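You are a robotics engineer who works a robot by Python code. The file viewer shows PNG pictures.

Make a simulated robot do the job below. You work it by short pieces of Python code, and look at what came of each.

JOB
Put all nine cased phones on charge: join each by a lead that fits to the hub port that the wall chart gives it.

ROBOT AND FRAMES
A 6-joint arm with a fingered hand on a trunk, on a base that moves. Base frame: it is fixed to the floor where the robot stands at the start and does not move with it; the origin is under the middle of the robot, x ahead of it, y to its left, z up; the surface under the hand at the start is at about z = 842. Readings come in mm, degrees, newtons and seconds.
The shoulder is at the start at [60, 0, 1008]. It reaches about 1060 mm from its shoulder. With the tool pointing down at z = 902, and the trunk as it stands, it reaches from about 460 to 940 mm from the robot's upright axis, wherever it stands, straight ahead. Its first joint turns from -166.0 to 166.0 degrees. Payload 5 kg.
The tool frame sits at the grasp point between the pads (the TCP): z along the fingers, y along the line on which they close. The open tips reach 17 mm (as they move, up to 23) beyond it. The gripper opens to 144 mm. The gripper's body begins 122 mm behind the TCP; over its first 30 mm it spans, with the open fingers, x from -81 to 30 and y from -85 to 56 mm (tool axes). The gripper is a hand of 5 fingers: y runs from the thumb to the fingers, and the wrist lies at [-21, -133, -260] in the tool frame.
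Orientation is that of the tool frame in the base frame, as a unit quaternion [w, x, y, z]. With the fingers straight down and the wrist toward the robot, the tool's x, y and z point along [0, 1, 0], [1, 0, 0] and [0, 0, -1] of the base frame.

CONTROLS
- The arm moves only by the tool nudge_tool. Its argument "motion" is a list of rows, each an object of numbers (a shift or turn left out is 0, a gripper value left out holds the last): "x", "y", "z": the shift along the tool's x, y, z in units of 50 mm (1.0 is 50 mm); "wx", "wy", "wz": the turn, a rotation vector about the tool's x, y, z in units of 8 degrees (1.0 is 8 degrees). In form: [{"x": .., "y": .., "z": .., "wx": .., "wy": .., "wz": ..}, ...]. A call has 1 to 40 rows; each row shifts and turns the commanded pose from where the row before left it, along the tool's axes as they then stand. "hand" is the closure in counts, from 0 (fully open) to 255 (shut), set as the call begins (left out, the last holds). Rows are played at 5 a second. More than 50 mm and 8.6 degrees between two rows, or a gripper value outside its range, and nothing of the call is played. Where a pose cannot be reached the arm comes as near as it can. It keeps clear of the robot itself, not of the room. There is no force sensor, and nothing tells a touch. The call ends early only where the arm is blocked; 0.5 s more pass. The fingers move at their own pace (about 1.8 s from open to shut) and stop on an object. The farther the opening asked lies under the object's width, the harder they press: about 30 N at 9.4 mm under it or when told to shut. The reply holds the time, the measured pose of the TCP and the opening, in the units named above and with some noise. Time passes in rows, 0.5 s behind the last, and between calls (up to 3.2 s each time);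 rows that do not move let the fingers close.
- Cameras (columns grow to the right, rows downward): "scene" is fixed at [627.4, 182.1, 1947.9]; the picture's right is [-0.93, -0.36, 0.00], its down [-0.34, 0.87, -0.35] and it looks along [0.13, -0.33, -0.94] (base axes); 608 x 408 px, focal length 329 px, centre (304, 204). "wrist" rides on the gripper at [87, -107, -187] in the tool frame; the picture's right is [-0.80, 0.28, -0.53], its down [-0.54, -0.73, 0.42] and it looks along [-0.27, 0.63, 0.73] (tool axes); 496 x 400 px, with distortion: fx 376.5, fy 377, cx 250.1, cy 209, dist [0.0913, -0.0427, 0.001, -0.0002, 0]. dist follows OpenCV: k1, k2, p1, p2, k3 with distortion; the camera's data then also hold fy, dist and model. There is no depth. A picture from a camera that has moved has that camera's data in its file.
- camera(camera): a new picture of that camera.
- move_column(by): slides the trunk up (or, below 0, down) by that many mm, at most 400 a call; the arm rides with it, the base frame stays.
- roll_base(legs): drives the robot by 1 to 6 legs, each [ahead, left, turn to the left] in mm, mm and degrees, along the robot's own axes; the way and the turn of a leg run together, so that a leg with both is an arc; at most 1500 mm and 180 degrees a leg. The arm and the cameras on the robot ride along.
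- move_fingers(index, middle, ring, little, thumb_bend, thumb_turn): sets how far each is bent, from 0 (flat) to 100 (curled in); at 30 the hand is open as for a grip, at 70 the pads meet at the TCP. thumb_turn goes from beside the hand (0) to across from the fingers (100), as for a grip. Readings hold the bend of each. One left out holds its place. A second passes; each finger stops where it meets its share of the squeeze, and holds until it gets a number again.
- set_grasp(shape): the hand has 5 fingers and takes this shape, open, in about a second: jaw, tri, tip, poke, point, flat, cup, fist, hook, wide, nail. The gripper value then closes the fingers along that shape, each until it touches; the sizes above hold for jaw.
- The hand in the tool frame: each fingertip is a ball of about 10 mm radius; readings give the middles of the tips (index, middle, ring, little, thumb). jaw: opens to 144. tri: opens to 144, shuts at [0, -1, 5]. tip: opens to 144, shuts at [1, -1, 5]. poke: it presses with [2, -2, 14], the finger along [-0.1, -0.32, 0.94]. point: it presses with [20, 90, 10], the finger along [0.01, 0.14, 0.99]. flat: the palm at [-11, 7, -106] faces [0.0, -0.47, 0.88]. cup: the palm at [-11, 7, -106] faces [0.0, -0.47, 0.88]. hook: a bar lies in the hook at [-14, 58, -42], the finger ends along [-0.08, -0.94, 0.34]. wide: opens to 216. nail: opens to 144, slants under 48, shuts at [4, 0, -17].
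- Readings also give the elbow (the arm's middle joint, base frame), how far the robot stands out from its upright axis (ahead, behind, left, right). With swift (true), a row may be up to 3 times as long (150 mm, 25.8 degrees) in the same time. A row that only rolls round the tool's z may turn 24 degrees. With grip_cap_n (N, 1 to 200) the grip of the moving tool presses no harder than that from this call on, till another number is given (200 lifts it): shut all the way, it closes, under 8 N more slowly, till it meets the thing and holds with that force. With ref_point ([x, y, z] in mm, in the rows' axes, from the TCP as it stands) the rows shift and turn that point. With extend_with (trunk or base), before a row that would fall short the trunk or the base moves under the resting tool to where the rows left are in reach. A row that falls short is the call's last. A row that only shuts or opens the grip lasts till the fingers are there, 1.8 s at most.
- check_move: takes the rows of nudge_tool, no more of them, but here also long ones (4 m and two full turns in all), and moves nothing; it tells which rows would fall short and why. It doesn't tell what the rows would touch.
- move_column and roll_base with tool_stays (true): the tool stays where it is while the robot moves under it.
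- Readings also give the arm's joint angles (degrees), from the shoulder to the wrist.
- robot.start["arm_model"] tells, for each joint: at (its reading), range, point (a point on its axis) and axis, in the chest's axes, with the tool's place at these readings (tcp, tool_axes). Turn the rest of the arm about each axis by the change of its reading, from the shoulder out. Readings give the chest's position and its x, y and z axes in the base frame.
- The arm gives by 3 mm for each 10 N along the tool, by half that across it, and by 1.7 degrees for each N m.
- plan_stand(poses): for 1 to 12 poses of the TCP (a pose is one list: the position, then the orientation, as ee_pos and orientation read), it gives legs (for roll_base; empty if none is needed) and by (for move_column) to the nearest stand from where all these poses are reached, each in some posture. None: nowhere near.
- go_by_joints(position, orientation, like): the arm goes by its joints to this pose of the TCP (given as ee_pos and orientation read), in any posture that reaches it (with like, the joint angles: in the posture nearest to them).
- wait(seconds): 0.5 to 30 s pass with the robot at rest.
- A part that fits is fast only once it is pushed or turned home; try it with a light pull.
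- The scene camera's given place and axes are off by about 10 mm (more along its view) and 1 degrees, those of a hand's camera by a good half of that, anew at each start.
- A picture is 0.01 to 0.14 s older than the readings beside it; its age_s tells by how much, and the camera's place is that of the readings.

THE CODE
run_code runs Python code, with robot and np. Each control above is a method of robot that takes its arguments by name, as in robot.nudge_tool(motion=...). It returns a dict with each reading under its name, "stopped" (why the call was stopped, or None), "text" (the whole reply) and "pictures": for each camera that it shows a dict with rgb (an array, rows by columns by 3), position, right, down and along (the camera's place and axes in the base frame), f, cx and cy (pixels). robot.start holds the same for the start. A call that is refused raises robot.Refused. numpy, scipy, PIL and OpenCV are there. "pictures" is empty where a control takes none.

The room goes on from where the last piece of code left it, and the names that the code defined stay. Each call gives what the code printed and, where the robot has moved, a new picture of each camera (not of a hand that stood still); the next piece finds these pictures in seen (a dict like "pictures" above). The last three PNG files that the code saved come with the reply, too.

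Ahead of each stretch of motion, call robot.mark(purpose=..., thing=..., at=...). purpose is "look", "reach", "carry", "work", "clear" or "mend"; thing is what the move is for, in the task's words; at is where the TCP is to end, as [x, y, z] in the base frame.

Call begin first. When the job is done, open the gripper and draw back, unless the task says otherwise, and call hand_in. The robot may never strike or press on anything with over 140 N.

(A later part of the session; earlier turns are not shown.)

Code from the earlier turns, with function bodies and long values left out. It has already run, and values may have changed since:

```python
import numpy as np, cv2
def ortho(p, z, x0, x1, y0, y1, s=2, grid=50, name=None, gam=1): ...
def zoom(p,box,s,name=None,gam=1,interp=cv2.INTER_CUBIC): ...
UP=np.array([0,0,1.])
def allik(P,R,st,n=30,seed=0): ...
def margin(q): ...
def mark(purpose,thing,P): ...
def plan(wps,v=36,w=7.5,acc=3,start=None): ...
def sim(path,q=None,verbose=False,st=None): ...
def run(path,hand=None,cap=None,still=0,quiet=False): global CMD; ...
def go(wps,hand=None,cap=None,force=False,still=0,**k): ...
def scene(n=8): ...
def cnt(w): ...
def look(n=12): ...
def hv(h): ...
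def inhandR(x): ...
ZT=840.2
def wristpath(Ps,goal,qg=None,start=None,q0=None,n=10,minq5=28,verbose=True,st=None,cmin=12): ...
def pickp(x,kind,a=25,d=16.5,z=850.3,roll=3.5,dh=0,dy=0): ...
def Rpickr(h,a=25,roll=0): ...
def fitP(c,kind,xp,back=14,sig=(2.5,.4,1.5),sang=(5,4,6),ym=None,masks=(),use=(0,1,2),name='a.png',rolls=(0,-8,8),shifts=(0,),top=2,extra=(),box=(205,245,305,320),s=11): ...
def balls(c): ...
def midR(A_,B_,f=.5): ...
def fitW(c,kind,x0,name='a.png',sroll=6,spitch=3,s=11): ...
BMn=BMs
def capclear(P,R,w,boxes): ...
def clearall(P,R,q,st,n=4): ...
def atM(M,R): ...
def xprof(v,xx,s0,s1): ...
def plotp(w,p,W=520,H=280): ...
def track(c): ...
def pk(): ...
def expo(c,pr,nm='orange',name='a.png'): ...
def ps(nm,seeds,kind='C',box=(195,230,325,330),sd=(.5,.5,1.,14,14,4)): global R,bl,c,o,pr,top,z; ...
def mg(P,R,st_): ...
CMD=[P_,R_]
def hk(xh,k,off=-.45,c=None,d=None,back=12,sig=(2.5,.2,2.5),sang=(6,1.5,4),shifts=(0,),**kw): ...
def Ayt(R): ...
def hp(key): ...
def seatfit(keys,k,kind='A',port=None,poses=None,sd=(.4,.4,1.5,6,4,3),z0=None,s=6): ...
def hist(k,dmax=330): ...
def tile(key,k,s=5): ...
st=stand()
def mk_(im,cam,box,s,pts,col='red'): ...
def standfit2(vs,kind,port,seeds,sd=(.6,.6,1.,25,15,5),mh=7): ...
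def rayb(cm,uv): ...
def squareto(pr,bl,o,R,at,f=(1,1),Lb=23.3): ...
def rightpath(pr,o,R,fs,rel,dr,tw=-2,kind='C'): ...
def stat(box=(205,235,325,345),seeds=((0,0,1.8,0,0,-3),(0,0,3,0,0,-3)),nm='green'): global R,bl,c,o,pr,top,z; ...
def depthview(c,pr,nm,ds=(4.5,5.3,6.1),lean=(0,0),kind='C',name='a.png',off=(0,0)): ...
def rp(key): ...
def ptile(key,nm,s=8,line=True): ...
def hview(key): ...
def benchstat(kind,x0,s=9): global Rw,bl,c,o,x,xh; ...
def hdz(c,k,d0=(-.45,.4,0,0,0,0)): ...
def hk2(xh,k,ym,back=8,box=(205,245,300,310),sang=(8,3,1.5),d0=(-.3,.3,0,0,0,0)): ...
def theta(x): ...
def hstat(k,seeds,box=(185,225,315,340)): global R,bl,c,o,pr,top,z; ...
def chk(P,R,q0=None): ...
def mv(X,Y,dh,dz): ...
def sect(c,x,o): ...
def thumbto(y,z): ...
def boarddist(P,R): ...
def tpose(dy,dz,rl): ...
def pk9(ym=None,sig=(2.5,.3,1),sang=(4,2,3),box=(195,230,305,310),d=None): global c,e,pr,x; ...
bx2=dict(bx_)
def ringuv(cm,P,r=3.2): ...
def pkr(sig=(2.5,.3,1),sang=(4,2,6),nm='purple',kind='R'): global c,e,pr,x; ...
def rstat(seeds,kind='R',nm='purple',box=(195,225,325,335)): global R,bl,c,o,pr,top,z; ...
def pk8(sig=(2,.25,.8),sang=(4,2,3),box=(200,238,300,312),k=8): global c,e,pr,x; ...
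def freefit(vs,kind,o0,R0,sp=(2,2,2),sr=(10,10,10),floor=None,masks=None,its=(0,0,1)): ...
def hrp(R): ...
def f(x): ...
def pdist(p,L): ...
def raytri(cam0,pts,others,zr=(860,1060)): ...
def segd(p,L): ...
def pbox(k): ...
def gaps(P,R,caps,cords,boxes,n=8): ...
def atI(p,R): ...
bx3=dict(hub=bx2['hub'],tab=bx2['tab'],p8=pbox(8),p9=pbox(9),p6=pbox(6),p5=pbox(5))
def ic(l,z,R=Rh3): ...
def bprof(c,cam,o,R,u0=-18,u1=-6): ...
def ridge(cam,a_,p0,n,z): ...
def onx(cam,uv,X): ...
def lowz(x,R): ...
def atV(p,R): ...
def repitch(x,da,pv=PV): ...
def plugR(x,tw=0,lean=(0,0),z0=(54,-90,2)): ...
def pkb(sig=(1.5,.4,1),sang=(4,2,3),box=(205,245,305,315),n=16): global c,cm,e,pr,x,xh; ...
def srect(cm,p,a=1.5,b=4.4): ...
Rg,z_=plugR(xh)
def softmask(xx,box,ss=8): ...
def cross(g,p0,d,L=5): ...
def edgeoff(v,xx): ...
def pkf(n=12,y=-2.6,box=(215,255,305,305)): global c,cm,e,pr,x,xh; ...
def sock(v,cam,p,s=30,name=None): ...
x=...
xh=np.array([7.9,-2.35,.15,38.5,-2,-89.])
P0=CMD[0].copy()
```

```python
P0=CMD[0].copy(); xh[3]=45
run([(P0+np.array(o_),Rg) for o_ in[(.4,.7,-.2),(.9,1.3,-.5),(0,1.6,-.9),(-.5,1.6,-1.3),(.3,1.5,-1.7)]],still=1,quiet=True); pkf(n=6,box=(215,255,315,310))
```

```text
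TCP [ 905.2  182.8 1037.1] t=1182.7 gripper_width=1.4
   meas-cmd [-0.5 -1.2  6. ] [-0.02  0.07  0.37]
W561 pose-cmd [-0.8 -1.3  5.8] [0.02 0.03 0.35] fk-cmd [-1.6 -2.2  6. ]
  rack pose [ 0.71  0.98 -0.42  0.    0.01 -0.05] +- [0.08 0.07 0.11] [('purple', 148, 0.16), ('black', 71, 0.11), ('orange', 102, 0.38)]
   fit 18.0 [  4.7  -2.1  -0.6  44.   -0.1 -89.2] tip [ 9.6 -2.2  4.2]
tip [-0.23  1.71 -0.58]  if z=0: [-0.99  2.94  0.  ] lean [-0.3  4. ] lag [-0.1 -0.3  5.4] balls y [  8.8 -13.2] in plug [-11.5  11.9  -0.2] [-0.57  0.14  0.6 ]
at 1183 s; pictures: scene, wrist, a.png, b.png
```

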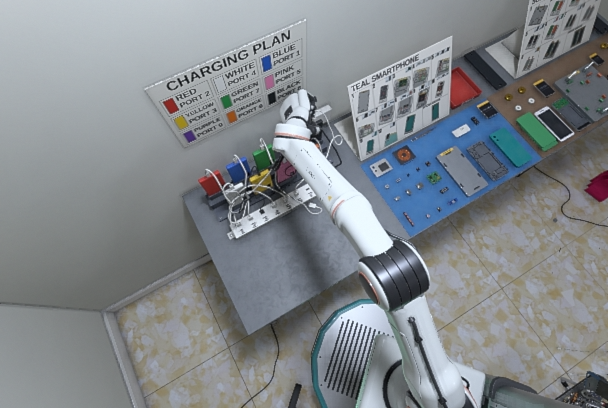

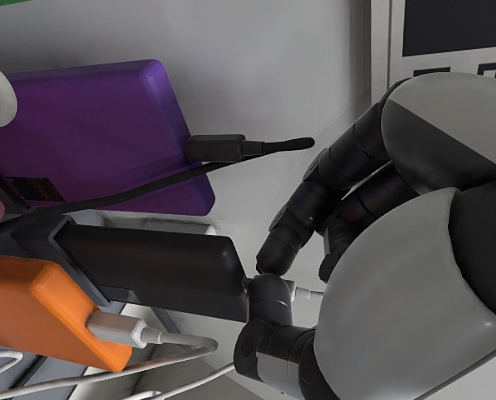

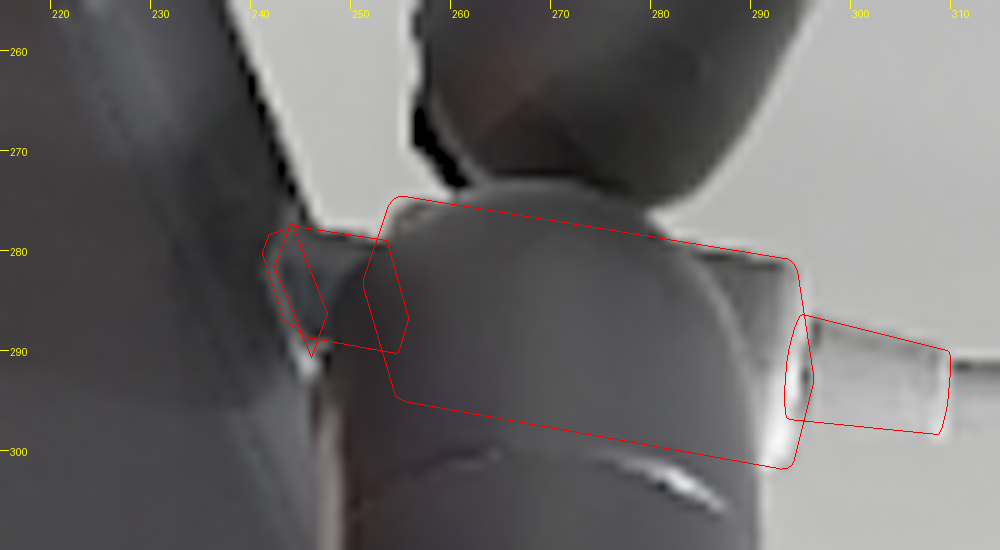

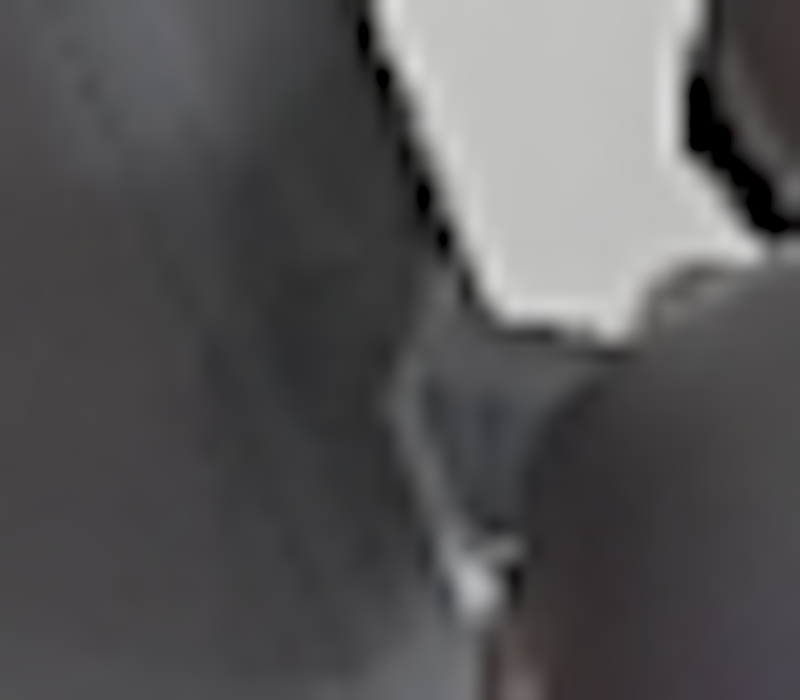

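```python
P0=CMD[0].copy(); Rl=Rpickr(135,0,0); Pl=np.array([640,262,880.])-Rl@BMn
mark('mend','USB-C plug of the black phone\'s lead: back to the bench for a new grip',Pl)
s0=(P0+UP*24,Rg)
wp=wristpath([(845,188,1088),(750,195,1062),(675,225,975)],(Pl,Rl),start=s0)
path=[(P0+UP*z,Rg) for z in (2,5,9,16,24)]+plan(wp,v=28,start=s0); print(sim(path))
run(path,still=1)
c=look(10); zoom(c,(205,240,315,320),8,'a.png',gam=.7); s=scene(8); zoom(s,(280,120,380,230),8,'b.png')
```

```text
wristpath turn 94 (direct 60) clear 46 (15, 0) [[-88, 43, 7], [-79, 41, 17], [-71, 47, 21], [-65, 62, 19], [-54, 82, 10]]
  sim: rows 23 err 0.0 jump 22 margin 17 q5 30..48 clear 21 ('knuckle', 'wall') q [  64.   34.    0.  107. -108.  -48.   76.]
(True, array([  63.64,   34.29,    0.  ,  106.93, -108.37,  -47.88,   75.8 ]))
TCP [642.6 258.9 864.1] t=1188.7 stopped=None gripper_width=1.2 bend=[75.0, 100.0, 100.0, 100.0, 55.0, 100.0] joint angles=[63.6, 34.0, 0.0, 106.9, -109.1, -48.0, 76.6]
   meas-cmd [-1.  -1.7  1. ] [-0.22  0.24  0.11]
W562 pose-cmd [-1.5 -2.   1.5] [-0.2   0.26  0.03] fk-cmd [-0.9 -1.6  1.8]
at 1189 s; pictures: scene, wrist, a.png, b.png
```

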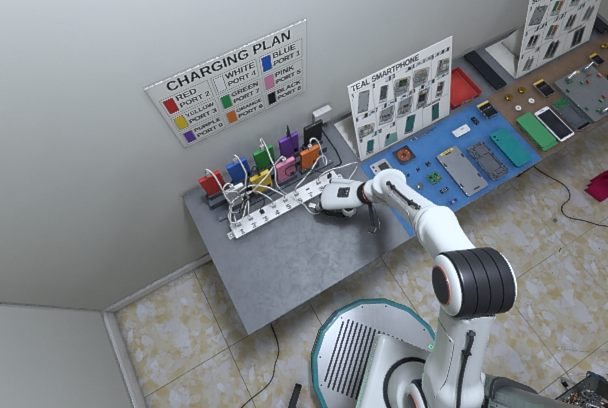

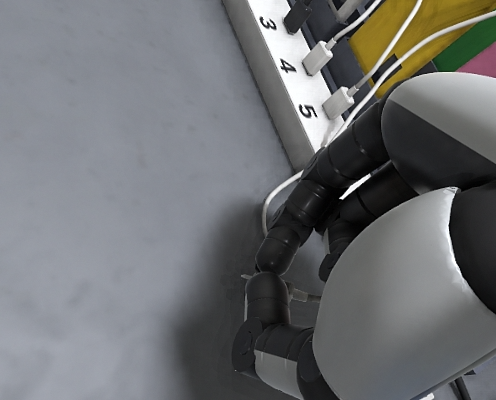

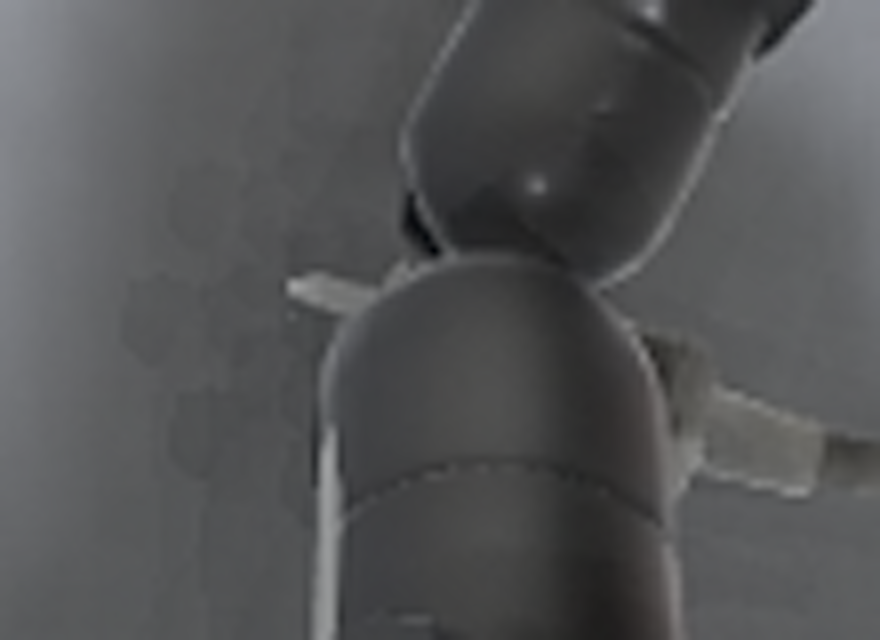

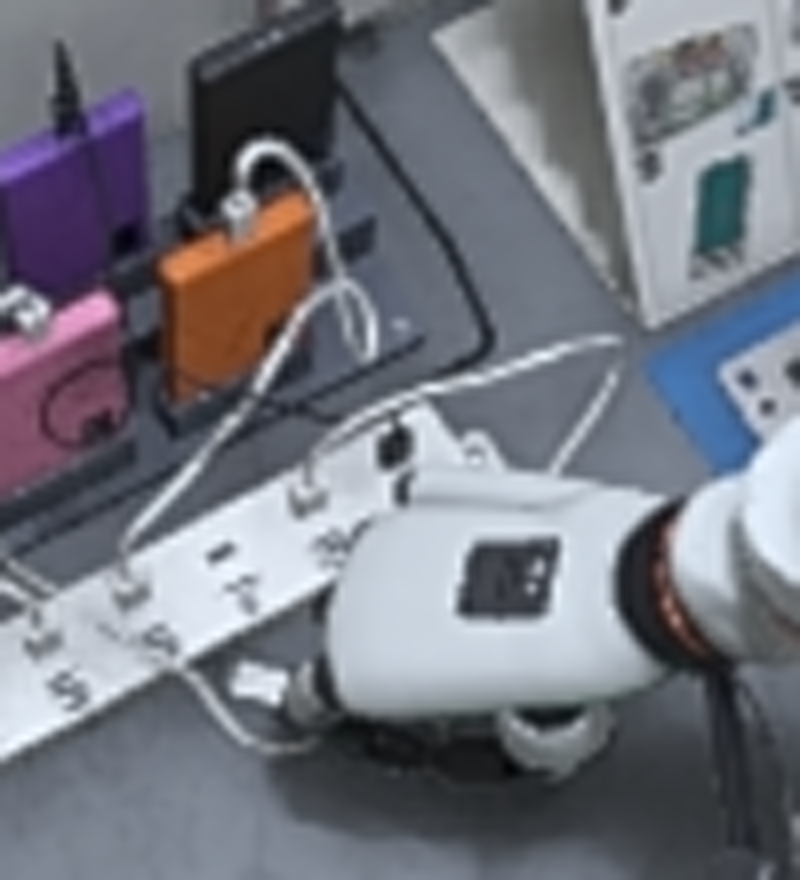

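```python
Rl=Rpickr(138,16,-42); PC0=np.array([1,-2.2,-5.]); Pl=np.array([622,248,ZT+13.5])-Rl@PC0
print(capclear(Pl,Rl,2,dict(bx3,bench=bx2['bench'])),capclear(Pl,Rl,20,dict(bx3,bench=bx2['bench'])),chk(Pl,Rl))
path=plan([(Pl+UP*10,Rl),(Pl,Rl)],v=14); print(sim(path))
```

```text
[(0.5, 3, 'bench'), (1.9, 2, 'bench'), (2.6, 5, 'bench')] [(-5.6, 3, 'bench'), (-4.2, 2, 'bench'), (2.6, 5, 'bench')] (9, [51.0, 52.0, 0.0, 75.0, -155.0, -78.0, 151.0], [(-11, ('knuckle', 'table')), (-3, ('curl2', 'table')), (15, ('palm', 'hub'))])
  sim: rows 9 err 0.0 jump 14 margin 9 q5 47..78 clear -11 ('knuckle', 'table') q [  51.   52.    0.   75. -155.  -78.  151.]
(False, array([  50.68,   52.17,    0.  ,   74.97, -154.66,  -77.78,  150.7 ]))
at 1189 s; pictures: none, as the robot has not moved
```

```python
Rl=Rpickr(138,16,-38); Pl=np.array([622,248,ZT+18])-Rl@PC0
print(capclear(Pl,Rl,14,dict(bx3,bench=bx2['bench'])),chk(Pl,Rl))
mark('mend','USB-C plug of the black phone\'s lead: lay it flat',Pl)
go([(Pl+UP*8,Rl),(Pl,Rl)],v=14,force=True)
run([(Pl,Rl)]*4,hand=cnt(13),cap=13)
Ph,Rhv=pickp([612,256,138],'C',a=28,roll=2); Ph=Ph+UP*34+Rhv[:,1]*8
go([(Pl+UP*14,Rl),(Ph,Rhv)],v=14,force=True,hand=cnt(20),still=1)
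c=look(12); ortho(c,844,560,700,180,320,6,20,'a.png',.7)
```

```text
[(4.0, 3, 'bench'), (4.8, 2, 'bench'), (11.2, 6, 'bench')] (12, [52.0, 50.0, 0.0, 78.0, -152.0, -75.0, 146.0], [(-2, ('knuckle', 'table')), (5, ('curl2', 'table')), (19, ('curl', 'hub'))])
  sim: rows 9 err 0.0 jump 13 margin 12 q5 47..75 clear -2 ('knuckle', 'table') q [  52.   50.    0.   78. -152.  -75.  146.]
TCP [620.4 247.5 854.1] t=1191.6 stopped=None gripper_width=0.0 bend=[75.0, 100.0, 100.0, 100.0, 55.0, 100.0] joint angles=[52.2, 49.2, 0.0, 78.2, -152.4, -74.9, 145.9]
   meas-cmd [-0.3  0.3  1.3] [-0.18 -0.05 -0.03]
TCP [620.  246.6 857.2] t=1193.4 stopped=None gripper_width=13.6 bend=[73.0, 93.0, 95.0, 96.0, 52.0, 100.0] joint angles=[52.4, 48.9, 0.0, 78.5, -152.1, -74.8, 145.3]
   meas-cmd [-0.8 -0.6  4.4] [ 0.07 -0.53  0.12]
  sim: rows 9 err 0.0 jump 8 margin 12 q5 75..86 clear 3 ('knuckle', 'table') q [  69.   52.    0.   81. -108.  -86.  111.]
TCP [625.2 254.3 871. ] t=1195.8 stopped=None gripper_width=21.9 bend=[72.0, 93.0, 95.0, 96.0, 51.0, 100.0] joint angles=[68.9, 51.3, 0.0, 81.9, -108.3, -86.5, 111.2]
   meas-cmd [-1.4 -0.3  3. ] [ 0.21 -0.1  -0.14]
W563 pose-cmd [-1.3 -0.9  2.7] [ 0.19 -0.08 -0.14] fk-cmd [-0.6 -1.1  3.7]
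at 1196 s; pictures: scene, wrist, a.png
```

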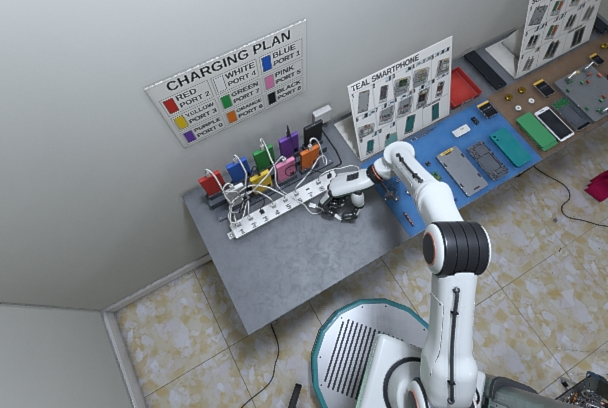

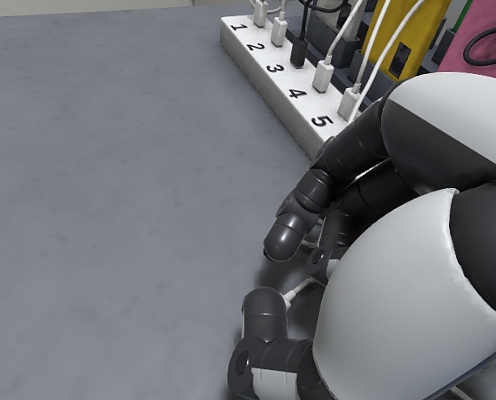

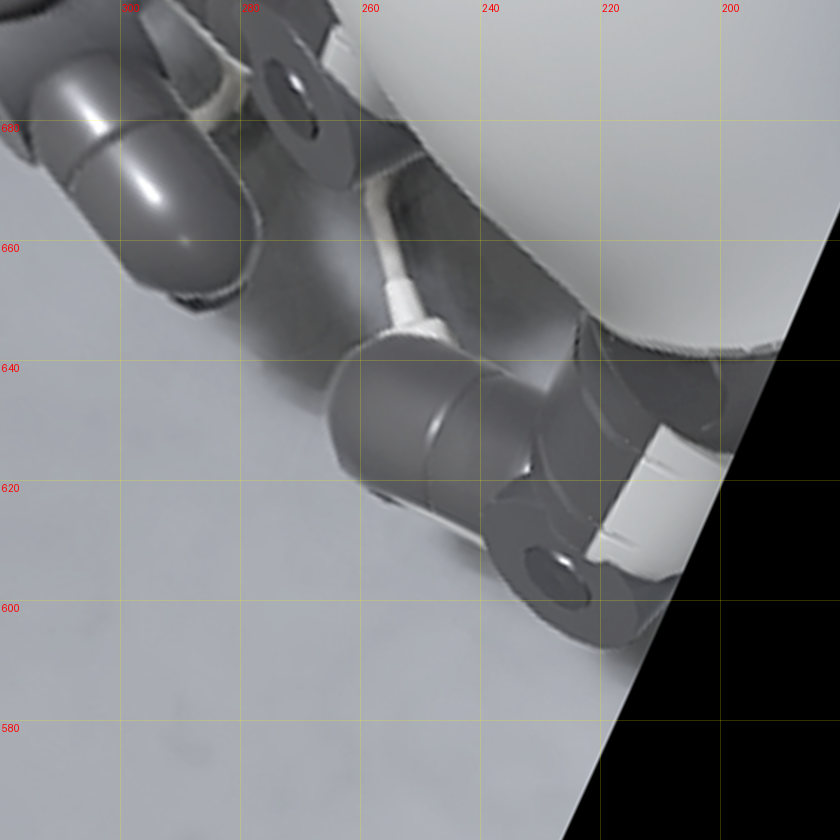

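```python
R2=Rpickr(150,15,0); P2=np.array([660,245,895.])-R2@BMn
mark('look','USB-C plug of the black phone\'s lead',P2)
go([(P2,R2)],v=18,still=1)
c=look(12); ortho(c,844,570,740,170,330,5.5,20,'a.png',.7); s=scene(8); zoom(s,(290,140,380,230),9,'b.png')
```

```text
sim: rows 5 err 0.0 jump 3 margin 49 q5 82..86 clear 32 ('curl2', 'hub') q [  65.   50.    0.   79. -115.  -82.  102.]
TCP [658.6 245.9 880.1] t=1197.2 stopped=None gripper_width=21.9 bend=[72.0, 93.0, 95.0, 96.0, 51.0, 100.0] joint angles=[64.8, 49.2, 0.0, 78.7, -115.6, -82.6, 102.0]
   meas-cmd [-1.4 -0.9  2.4] [-0.24  0.07  0.28]
W564 pose-cmd [-1.7 -1.7  2.6] [-0.23  0.12  0.23] fk-cmd [-0.2 -1.3  4.1]
at 1197 s; pictures: scene, wrist, a.png, b.png
```

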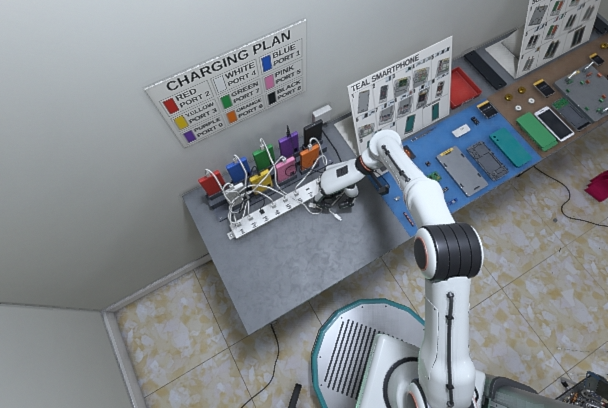

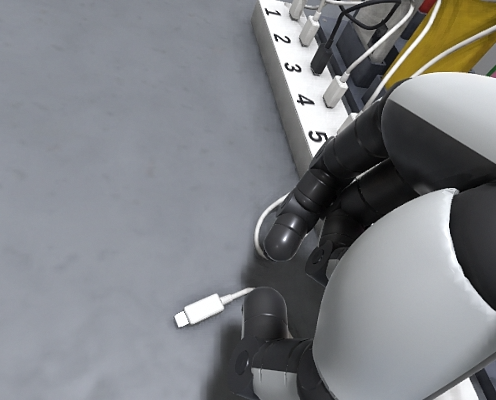

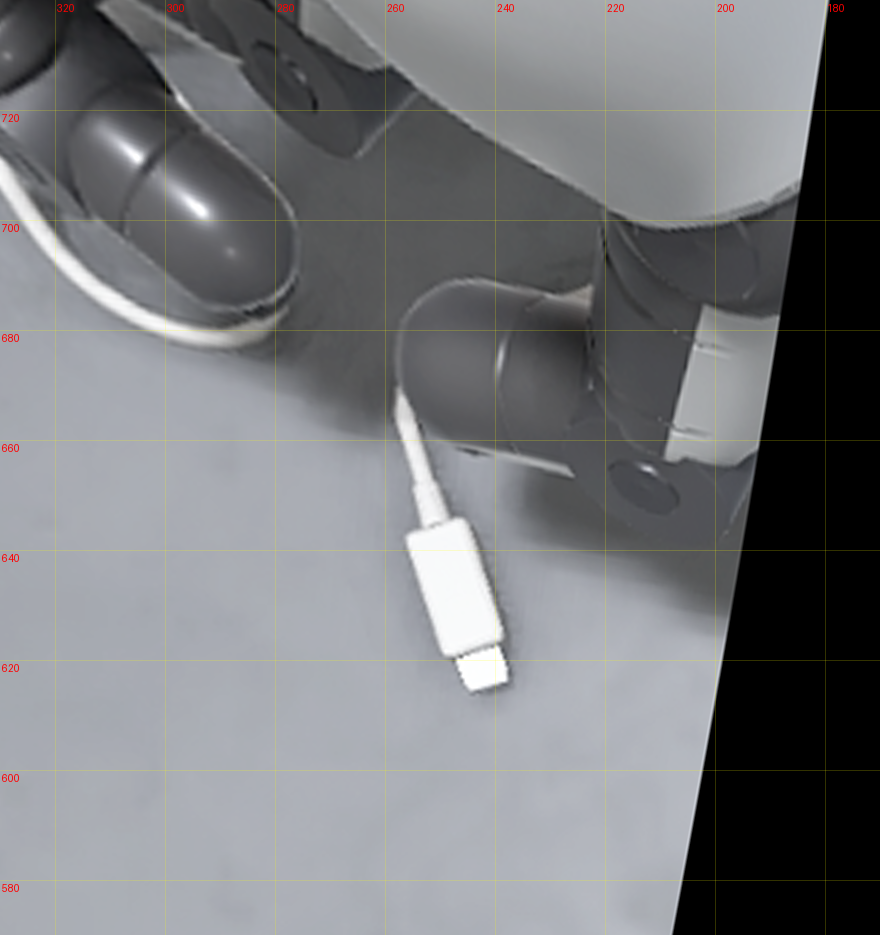

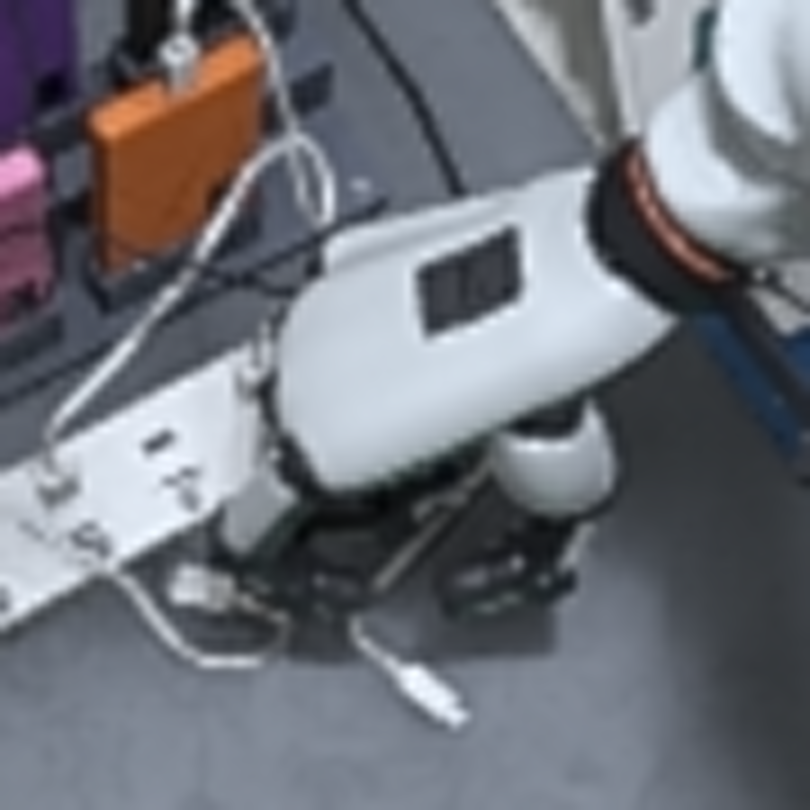

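```python
xC,(oC,RC)=fitW(c,'C',[622.5,244,198,0,0],name='a.png')
G=np.r_[xC[:2],0]-17.5*hv(xC[2]); print(G)
for h in (198,188,178,165):
    for a in (15,24,30):
        o_=G+17.5*hv(h); P,R=pickp([o_[0],o_[1],h],'C',a=a,d=17.5,roll=1)
        qs=[q for q in allik(P,R,st,24) if q[5]<0]
        print(h,a,capclear(P,R,20,bx3)[:1],[(round(margin(q)),q.round(0).tolist(),[(d,k) for d,k,_ in clearall(P,R,q,st,4) if k[1]!='table']) for q in qs])
```

```text
bench fit 84.2 [621.7 243.1 198.6 -11.9   1.8]
[638.29 248.71   0.  ]
198 15 [(40.3, 6, 'hub')] [(43, [57.0, 66.0, 0.0, 56.0, -121.0, -114.0, 90.0], [(21, ('curl', 'hub'))])]
198 24 [(38.8, 6, 'hub')] [(34, [56.0, 74.0, 0.0, 42.0, -114.0, -130.0, 108.0], [(14, ('palm', 'hub')), (15, ('curl', 'hub'))])]
198 30 [(38.5, 6, 'hub')] [(16, [55.0, 83.0, 0.0, 28.0, -101.0, -148.0, 127.0], [(-3, ('wr', 'front')), (3, ('palm', 'hub'))])]
188 15 [(36.3, 6, 'hub')] [(44, [59.0, 63.0, 0.0, 61.0, -120.0, -107.0, 92.0], [(16, ('curl', 'hub'))])]
188 24 [(34.7, 6, 'hub')] [(42, [58.0, 71.0, 0.0, 47.0, -114.0, -122.0, 109.0], [(9, ('curl', 'hub')), (13, ('palm', 'hub'))])]
188 30 [(34.2, 6, 'hub')] [(27, [57.0, 79.0, 0.0, 35.0, -105.0, -137.0, 124.0], [(3, ('palm', 'hub')), (8, ('curl', 'hub'))])]
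178 15 [(32.4, 6, 'hub')] [(45, [61.0, 60.0, 0.0, 66.0, -119.0, -100.0, 93.0], [(13, ('curl', 'hub'))])]
178 24 [(28.6, 6, 'hub')] [(50, [60.0, 68.0, 0.0, 53.0, -114.0, -114.0, 109.0], [(6, ('curl', 'hub')), (14, ('palm', 'hub'))])]
178 30 [(27.1, 6, 'hub')] [(38, [60.0, 75.0, 0.0, 43.0, -108.0, -126.0, 121.0], [(3, ('palm', 'hub')), (4, ('curl', 'hub'))])]
165 15 [(25.7, 6, 'hub')] [(47, [64.0, 56.0, 0.0, 74.0, -117.0, -90.0, 94.0], [(13, ('curl', 'hub')), (26, ('curl2', 'hub'))])]
165 24 [(22.0, 6, 'hub')] [(50, [63.0, 64.0, 0.0, 62.0, -114.0, -103.0, 108.0], [(5, ('curl', 'hub')), (16, ('palm', 'hub'))])]
165 30 [(20.5, 6, 'hub')] [(49, [63.0, 69.0, 0.0, 54.0, -110.0, -113.0, 119.0], [(4, ('curl', 'hub')), (5, ('palm', 'hub'))])]
at 1197 s; pictures: a.png
```

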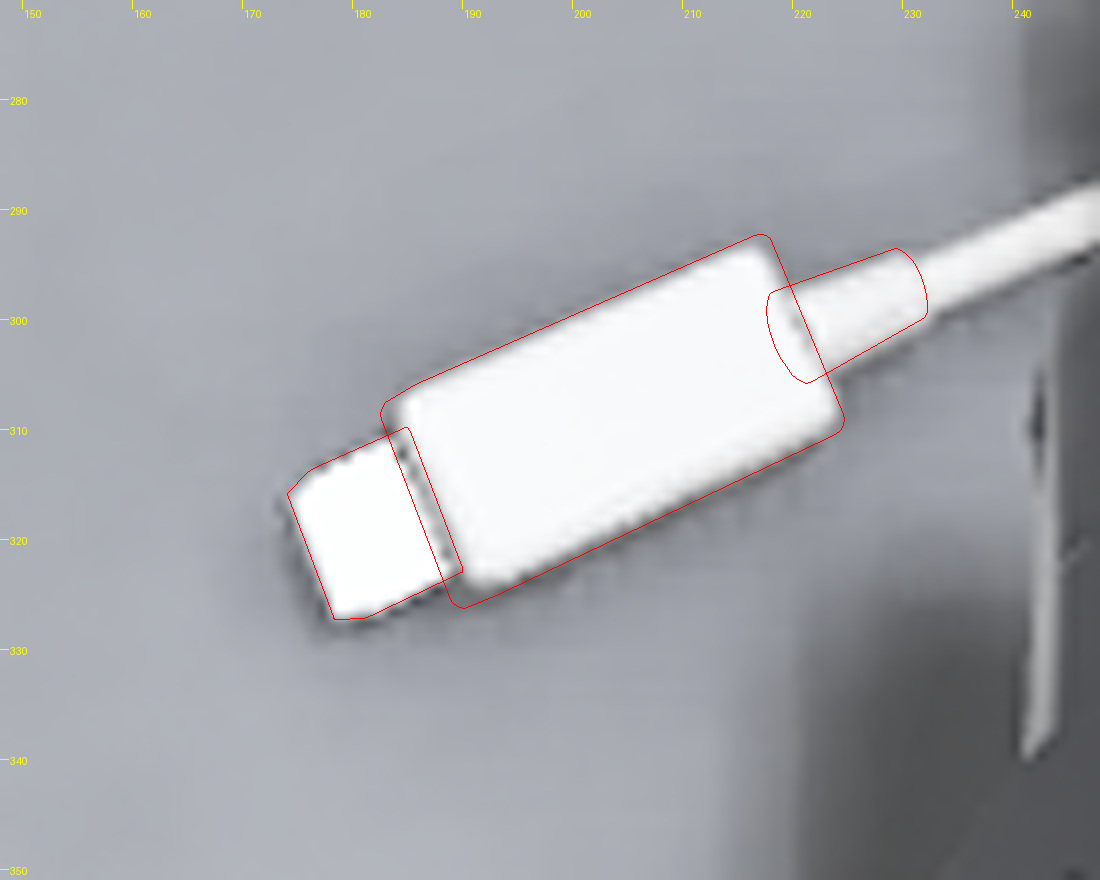

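```python
Pn,Rn=pickp(xC,'C',a=12,d=15,z=850.3,roll=2); print(chk(Pn,Rn))
mark('reach','USB-C plug of the black phone\'s lead',Pn)
go([(Pn+UP*30+[8,0,0],midR(CMD[1],Rn,.8)),(Pn+UP*12,Rn)],v=16,force=True,still=1)
benchstat('C',[621.7,243.1,198.6,0,0])
```

```text
(43, [58.0, 64.0, 0.0, 60.0, -121.0, -111.0, 85.0], [(22, ('curl2', 'table')), (24, ('knuckle', 'table')), (27, ('curl', 'hub'))])
  sim: rows 9 err 0.0 jump 5 margin 44 q5 84..112 clear 33 ('curl', 'hub') q [  58.   62.    0.   60. -120. -112.   86.]
TCP [635.5 247.3 847.6] t=1199.4 stopped=None gripper_width=21.9 bend=[72.0, 93.0, 95.0, 96.0, 51.0, 100.0] joint angles=[58.2, 61.6, 0.0, 60.9, -120.6, -111.4, 85.6]
   meas-cmd [-0.2 -1.4  2.6] [-0.15 -0.21 -0.02]
W565 pose-cmd [ 0.1 -2.   2.7] [-0.16 -0.19  0.03] fk-cmd [-0.3 -1.6  3.3]
   bench fit 46.5 [623.4 243.6 197.    7.    0.2]
balls in plug frame [[-11.6, 17.2, -23.2], [-13.2, -24.3, -18.6]] [865.  865.5]
xh [11.6  0.9  6.2 11.7  1.6  8.8]
at 1199 s; pictures: scene, wrist, a.png
```

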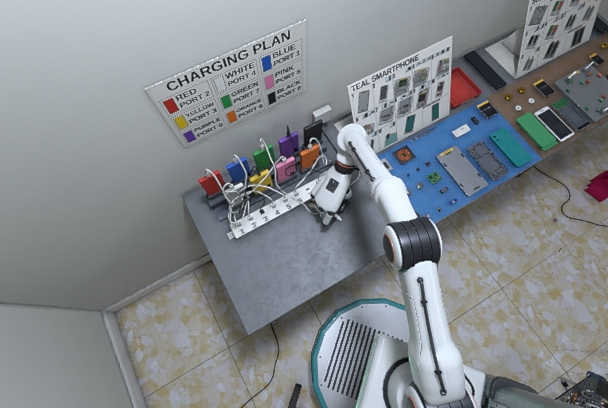

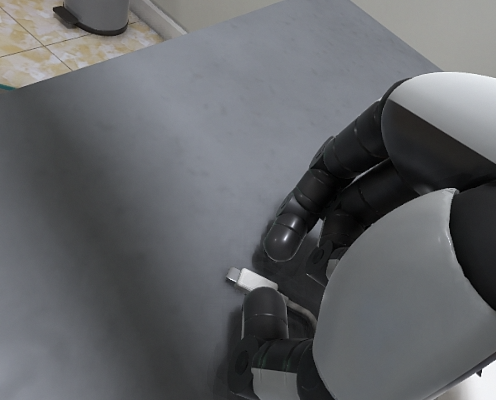

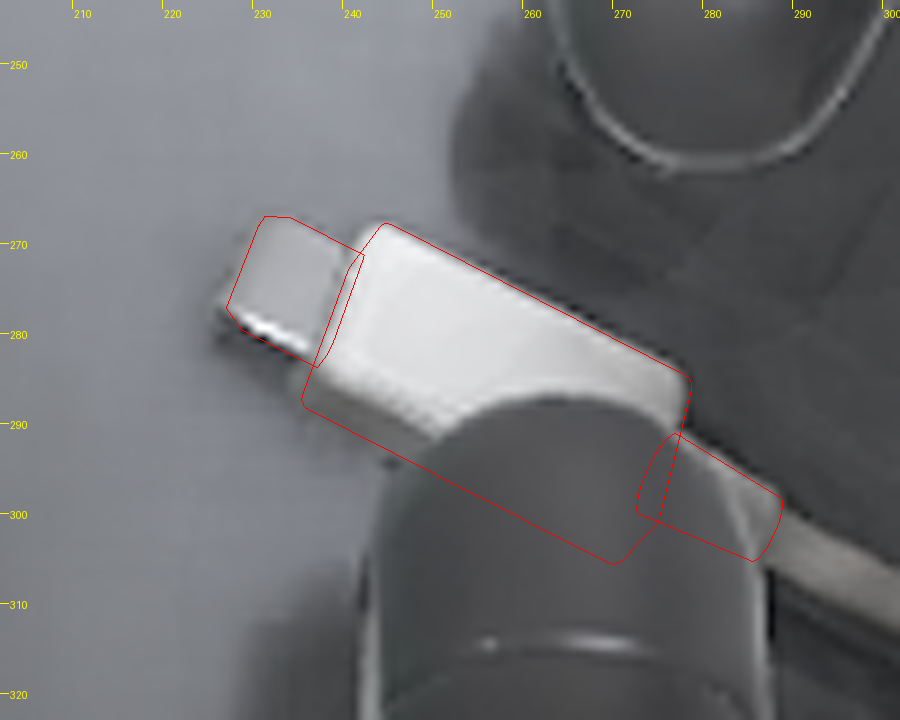

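```python
Pn,Rn=pickp(x,'C',a=12,d=14,z=850.3,roll=2,dy=1.0)
go([(Pn-UP*2,Rn)],v=6,force=True)
run([(Pn-UP*1,Rn)]*5,hand=255,cap=8)
xN=[590.5,241,188]; P2,R2=pickp(xN,'C',a=12,d=14,z=850.3,roll=2)
mark('carry','USB-C plug of the black phone\'s lead: slide it outward',P2)
go([((Pn+P2)/2+UP*1,midR(Rn,R2)),(P2-UP*1,R2)],v=9,force=True)
run([(P2-UP*1,R2)]*4,hand=cnt(19),cap=13)
P3,R3=pickp(xN,'C',a=30,d=17.5,z=850.3,roll=2); print(chk(P3,R3))
mark('reach','USB-C plug of the black phone\'s lead',P3)
go([((P2+P3)/2+UP*2,midR(R2,R3)),(P3-UP*1.5,R3)],v=6,w=5,force=True,still=1)
benchstat('C',[590.5,241,190,0,0])
```

```text
sim: rows 5 err 0.0 jump 1 margin 43 q5 109..111 clear 20 ('curl2', 'table') q [  58.   64.    0.   60. -121. -109.   85.]
TCP [635.9 248.5 834.2] t=1200.7 stopped=None gripper_width=22.7 bend=[72.0, 93.0, 95.0, 96.0, 51.0, 100.0] joint angles=[58.4, 62.9, 0.0, 60.6, -120.8, -109.8, 85.7]
   meas-cmd [-0.4 -1.   3.1] [-0.17  0.24 -0.  ]
TCP [635.8 248.2 834.6] t=1202.2 stopped=None gripper_width=6.5 bend=[74.0, 97.0, 98.0, 100.0, 53.0, 100.0] joint angles=[58.4, 62.9, 0.0, 60.6, -120.6, -110.0, 85.7]
   meas-cmd [-0.5 -1.3  2.5] [-0.02  0.19 -0.02]
  sim: rows 6 err 0.0 jump 3 margin 42 q5 99..109 clear 21 ('curl2', 'table') q [  62.   57.    0.   73. -122.  -99.   82.]
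TCP [603.6 243.2 835.9] t=1203.8 stopped=None gripper_width=5.3 bend=[74.0, 100.0, 100.0, 100.0, 53.0, 100.0] joint angles=[61.7, 55.9, 0.0, 73.7, -122.4, -99.2, 82.0]
   meas-cmd [-0.7 -0.5  3.9] [-0.26 -0.02 -0.08]
TCP [603.7 243.2 835.4] t=1205.8 stopped=None gripper_width=18.8 bend=[72.0, 93.0, 95.0, 96.0, 50.0, 100.0] joint angles=[61.7, 56.0, 0.0, 73.7, -122.4, -99.2, 82.0]
   meas-cmd [-0.6 -0.5  3.4] [-0.26 -0.02 -0.08]
(37, [59.0, 72.0, 0.0, 49.0, -113.0, -127.0, 113.0], [(6, ('curl2', 'table')), (8, ('curl', 'table')), (18, ('palm', 'hub'))])
  sim: rows 6 err 0.0 jump 8 margin 37 q5 101..127 clear 5 ('curl2', 'table') q [  59.   72.    0.   50. -113. -127.  113.]
TCP [601.6 242.  836. ] t=1207.4 stopped=None gripper_width=19.6 bend=[72.0, 93.0, 95.0, 96.0, 50.0, 100.0] joint angles=[58.6, 71.1, 0.0, 50.0, -112.9, -127.5, 113.3]
   meas-cmd [-0.9 -1.4  3.6] [-0.26  0.21  0.29]
W566 pose-cmd [-0.4 -2.2  4. ] [-0.21  0.18  0.25] fk-cmd [-0.2 -1.5  4.6]
   bench fit 54.7 [591.3 235.3 200.1   2.8  -1.9]
balls in plug frame [[-20.6, 19.7, -8.8], [-13.9, -19.6, -8.4]] [852.2 853.5]
xh [ 13.7  -4.1  -0.6  31.8 -12.    4.3]
at 1207 s; pictures: scene, wrist, a.png
```

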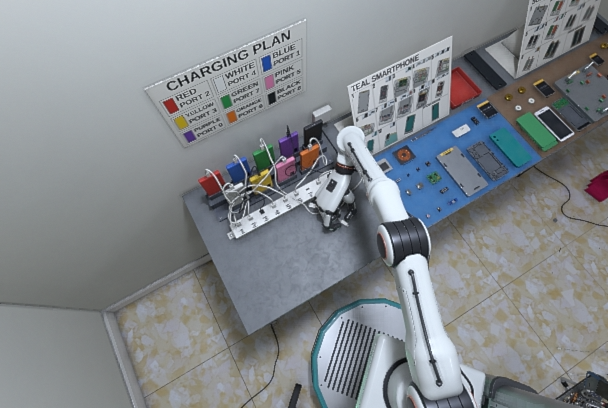

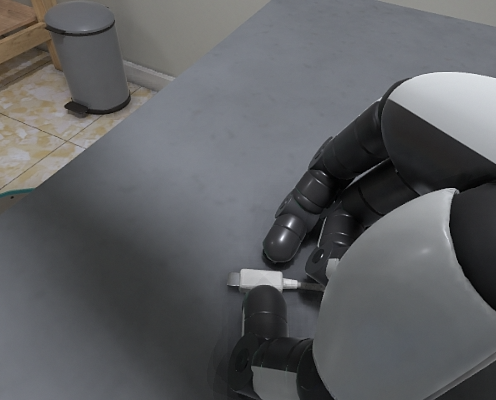

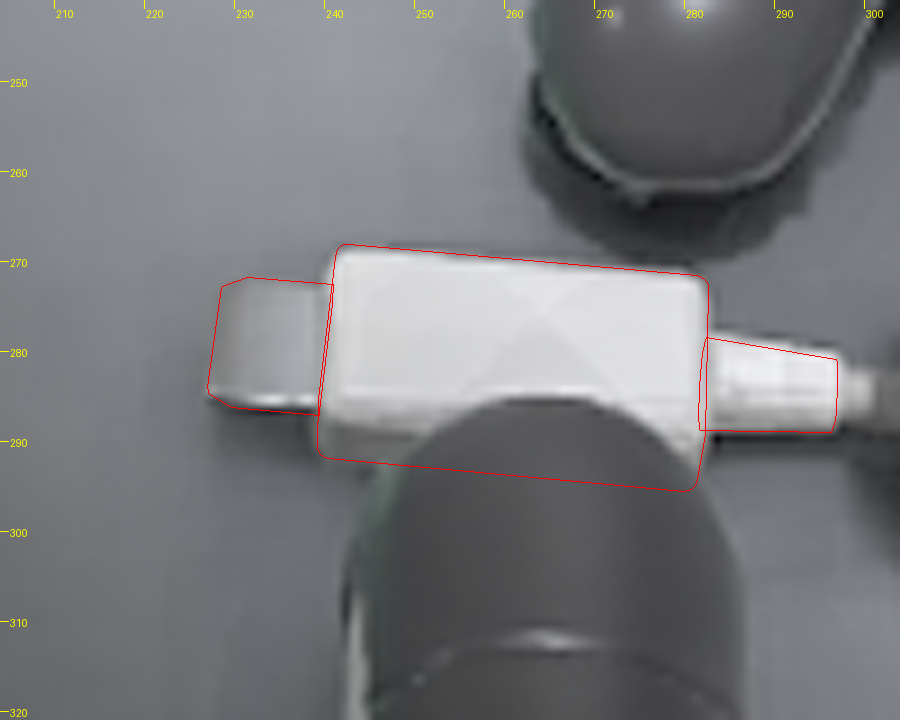

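```python
P3,R3=pickp(x,'C',a=30,d=17.5,z=850.3,roll=1.5,dh=-4,dy=1.2); print(chk(P3,R3))
go([(P3-UP*3.5,R3)],v=5,w=4,force=True,still=1)
run([(P3-UP*3,R3)]*5,hand=255,cap=13)
mark('carry','USB-C plug of the black phone\'s lead',P3+UP*28)
run([(P3+UP*z,R3) for z in (0,3,8,15,23,28)],still=1)
c=look(12); xh=np.array([15.5,-2.2,-1.5,30,-2,0.]); x=fitP(c,'C',xh,back=14,sig=(2,.5,1.2),sang=(4,3,6),rolls=(0,-10,10),name='a.png',box=(215,250,305,310),s=11)
print([(inhandR(x).T@(b-x[:3])).round(1).tolist() for b in balls(c)],theta(x)); w,p=xprof(c,x,-6,-2); plotp(w,p,700,260).save('b.png')
```

```text
(32, [56.0, 73.0, 0.0, 47.0, -114.0, -132.0, 112.0], [(6, ('curl2', 'table')), (8, ('curl', 'table')), (19, ('palm', 'hub'))])
  sim: rows 5 err 0.0 jump 1 margin 33 q5 128..131 clear 2 ('curl2', 'table') q [  56.   73.    0.   47. -114. -131.  112.]
TCP [601.1 240.2 835.3] t=1208.9 stopped=None gripper_width=19.4 bend=[72.0, 93.0, 95.0, 96.0, 50.0, 100.0] joint angles=[56.5, 72.2, 0.0, 47.8, -114.6, -131.4, 111.3]
   meas-cmd [-1.  -1.4  4.9] [-0.17 -0.17  0.09]
TCP [601.8 239.8 835. ] t=1210.4 stopped=None gripper_width=6.5 bend=[74.0, 98.0, 99.0, 100.0, 53.0, 100.0] joint angles=[56.5, 72.2, 0.0, 47.8, -114.8, -131.2, 111.2]
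   meas-cmd [-0.3 -1.8  4.1] [-0.22 -0.07  0.1 ]
TCP [600.1 240.6 864.3] t=1212.0 stopped=None gripper_width=5.5 bend=[74.0, 100.0, 100.0, 100.0, 53.0, 100.0] joint angles=[56.5, 68.9, 0.0, 49.7, -112.8, -133.8, 113.4]
   meas-cmd [-2.  -0.9  2.4] [ 0.11 -0.16  0.14]
W567 pose-cmd [-1.5 -0.8  2.8] [ 0.05 -0.11  0.08] fk-cmd [-0.9 -1.2  3.3]
   fit 24.6 [16.4 -1.4 -0.5 29.   1.2  2.7] tip [22.5 -1.3  2.8]
   fit 24.5 [16.3 -1.3 -0.3 29.8  1.7  4.2] tip [22.3 -1.1  3.1]
[[-17.2, 12.9, -7.7], [-19.4, -13.1, -8.0]] 31.8
at 1212 s; pictures: scene, wrist, a.png, b.png
```

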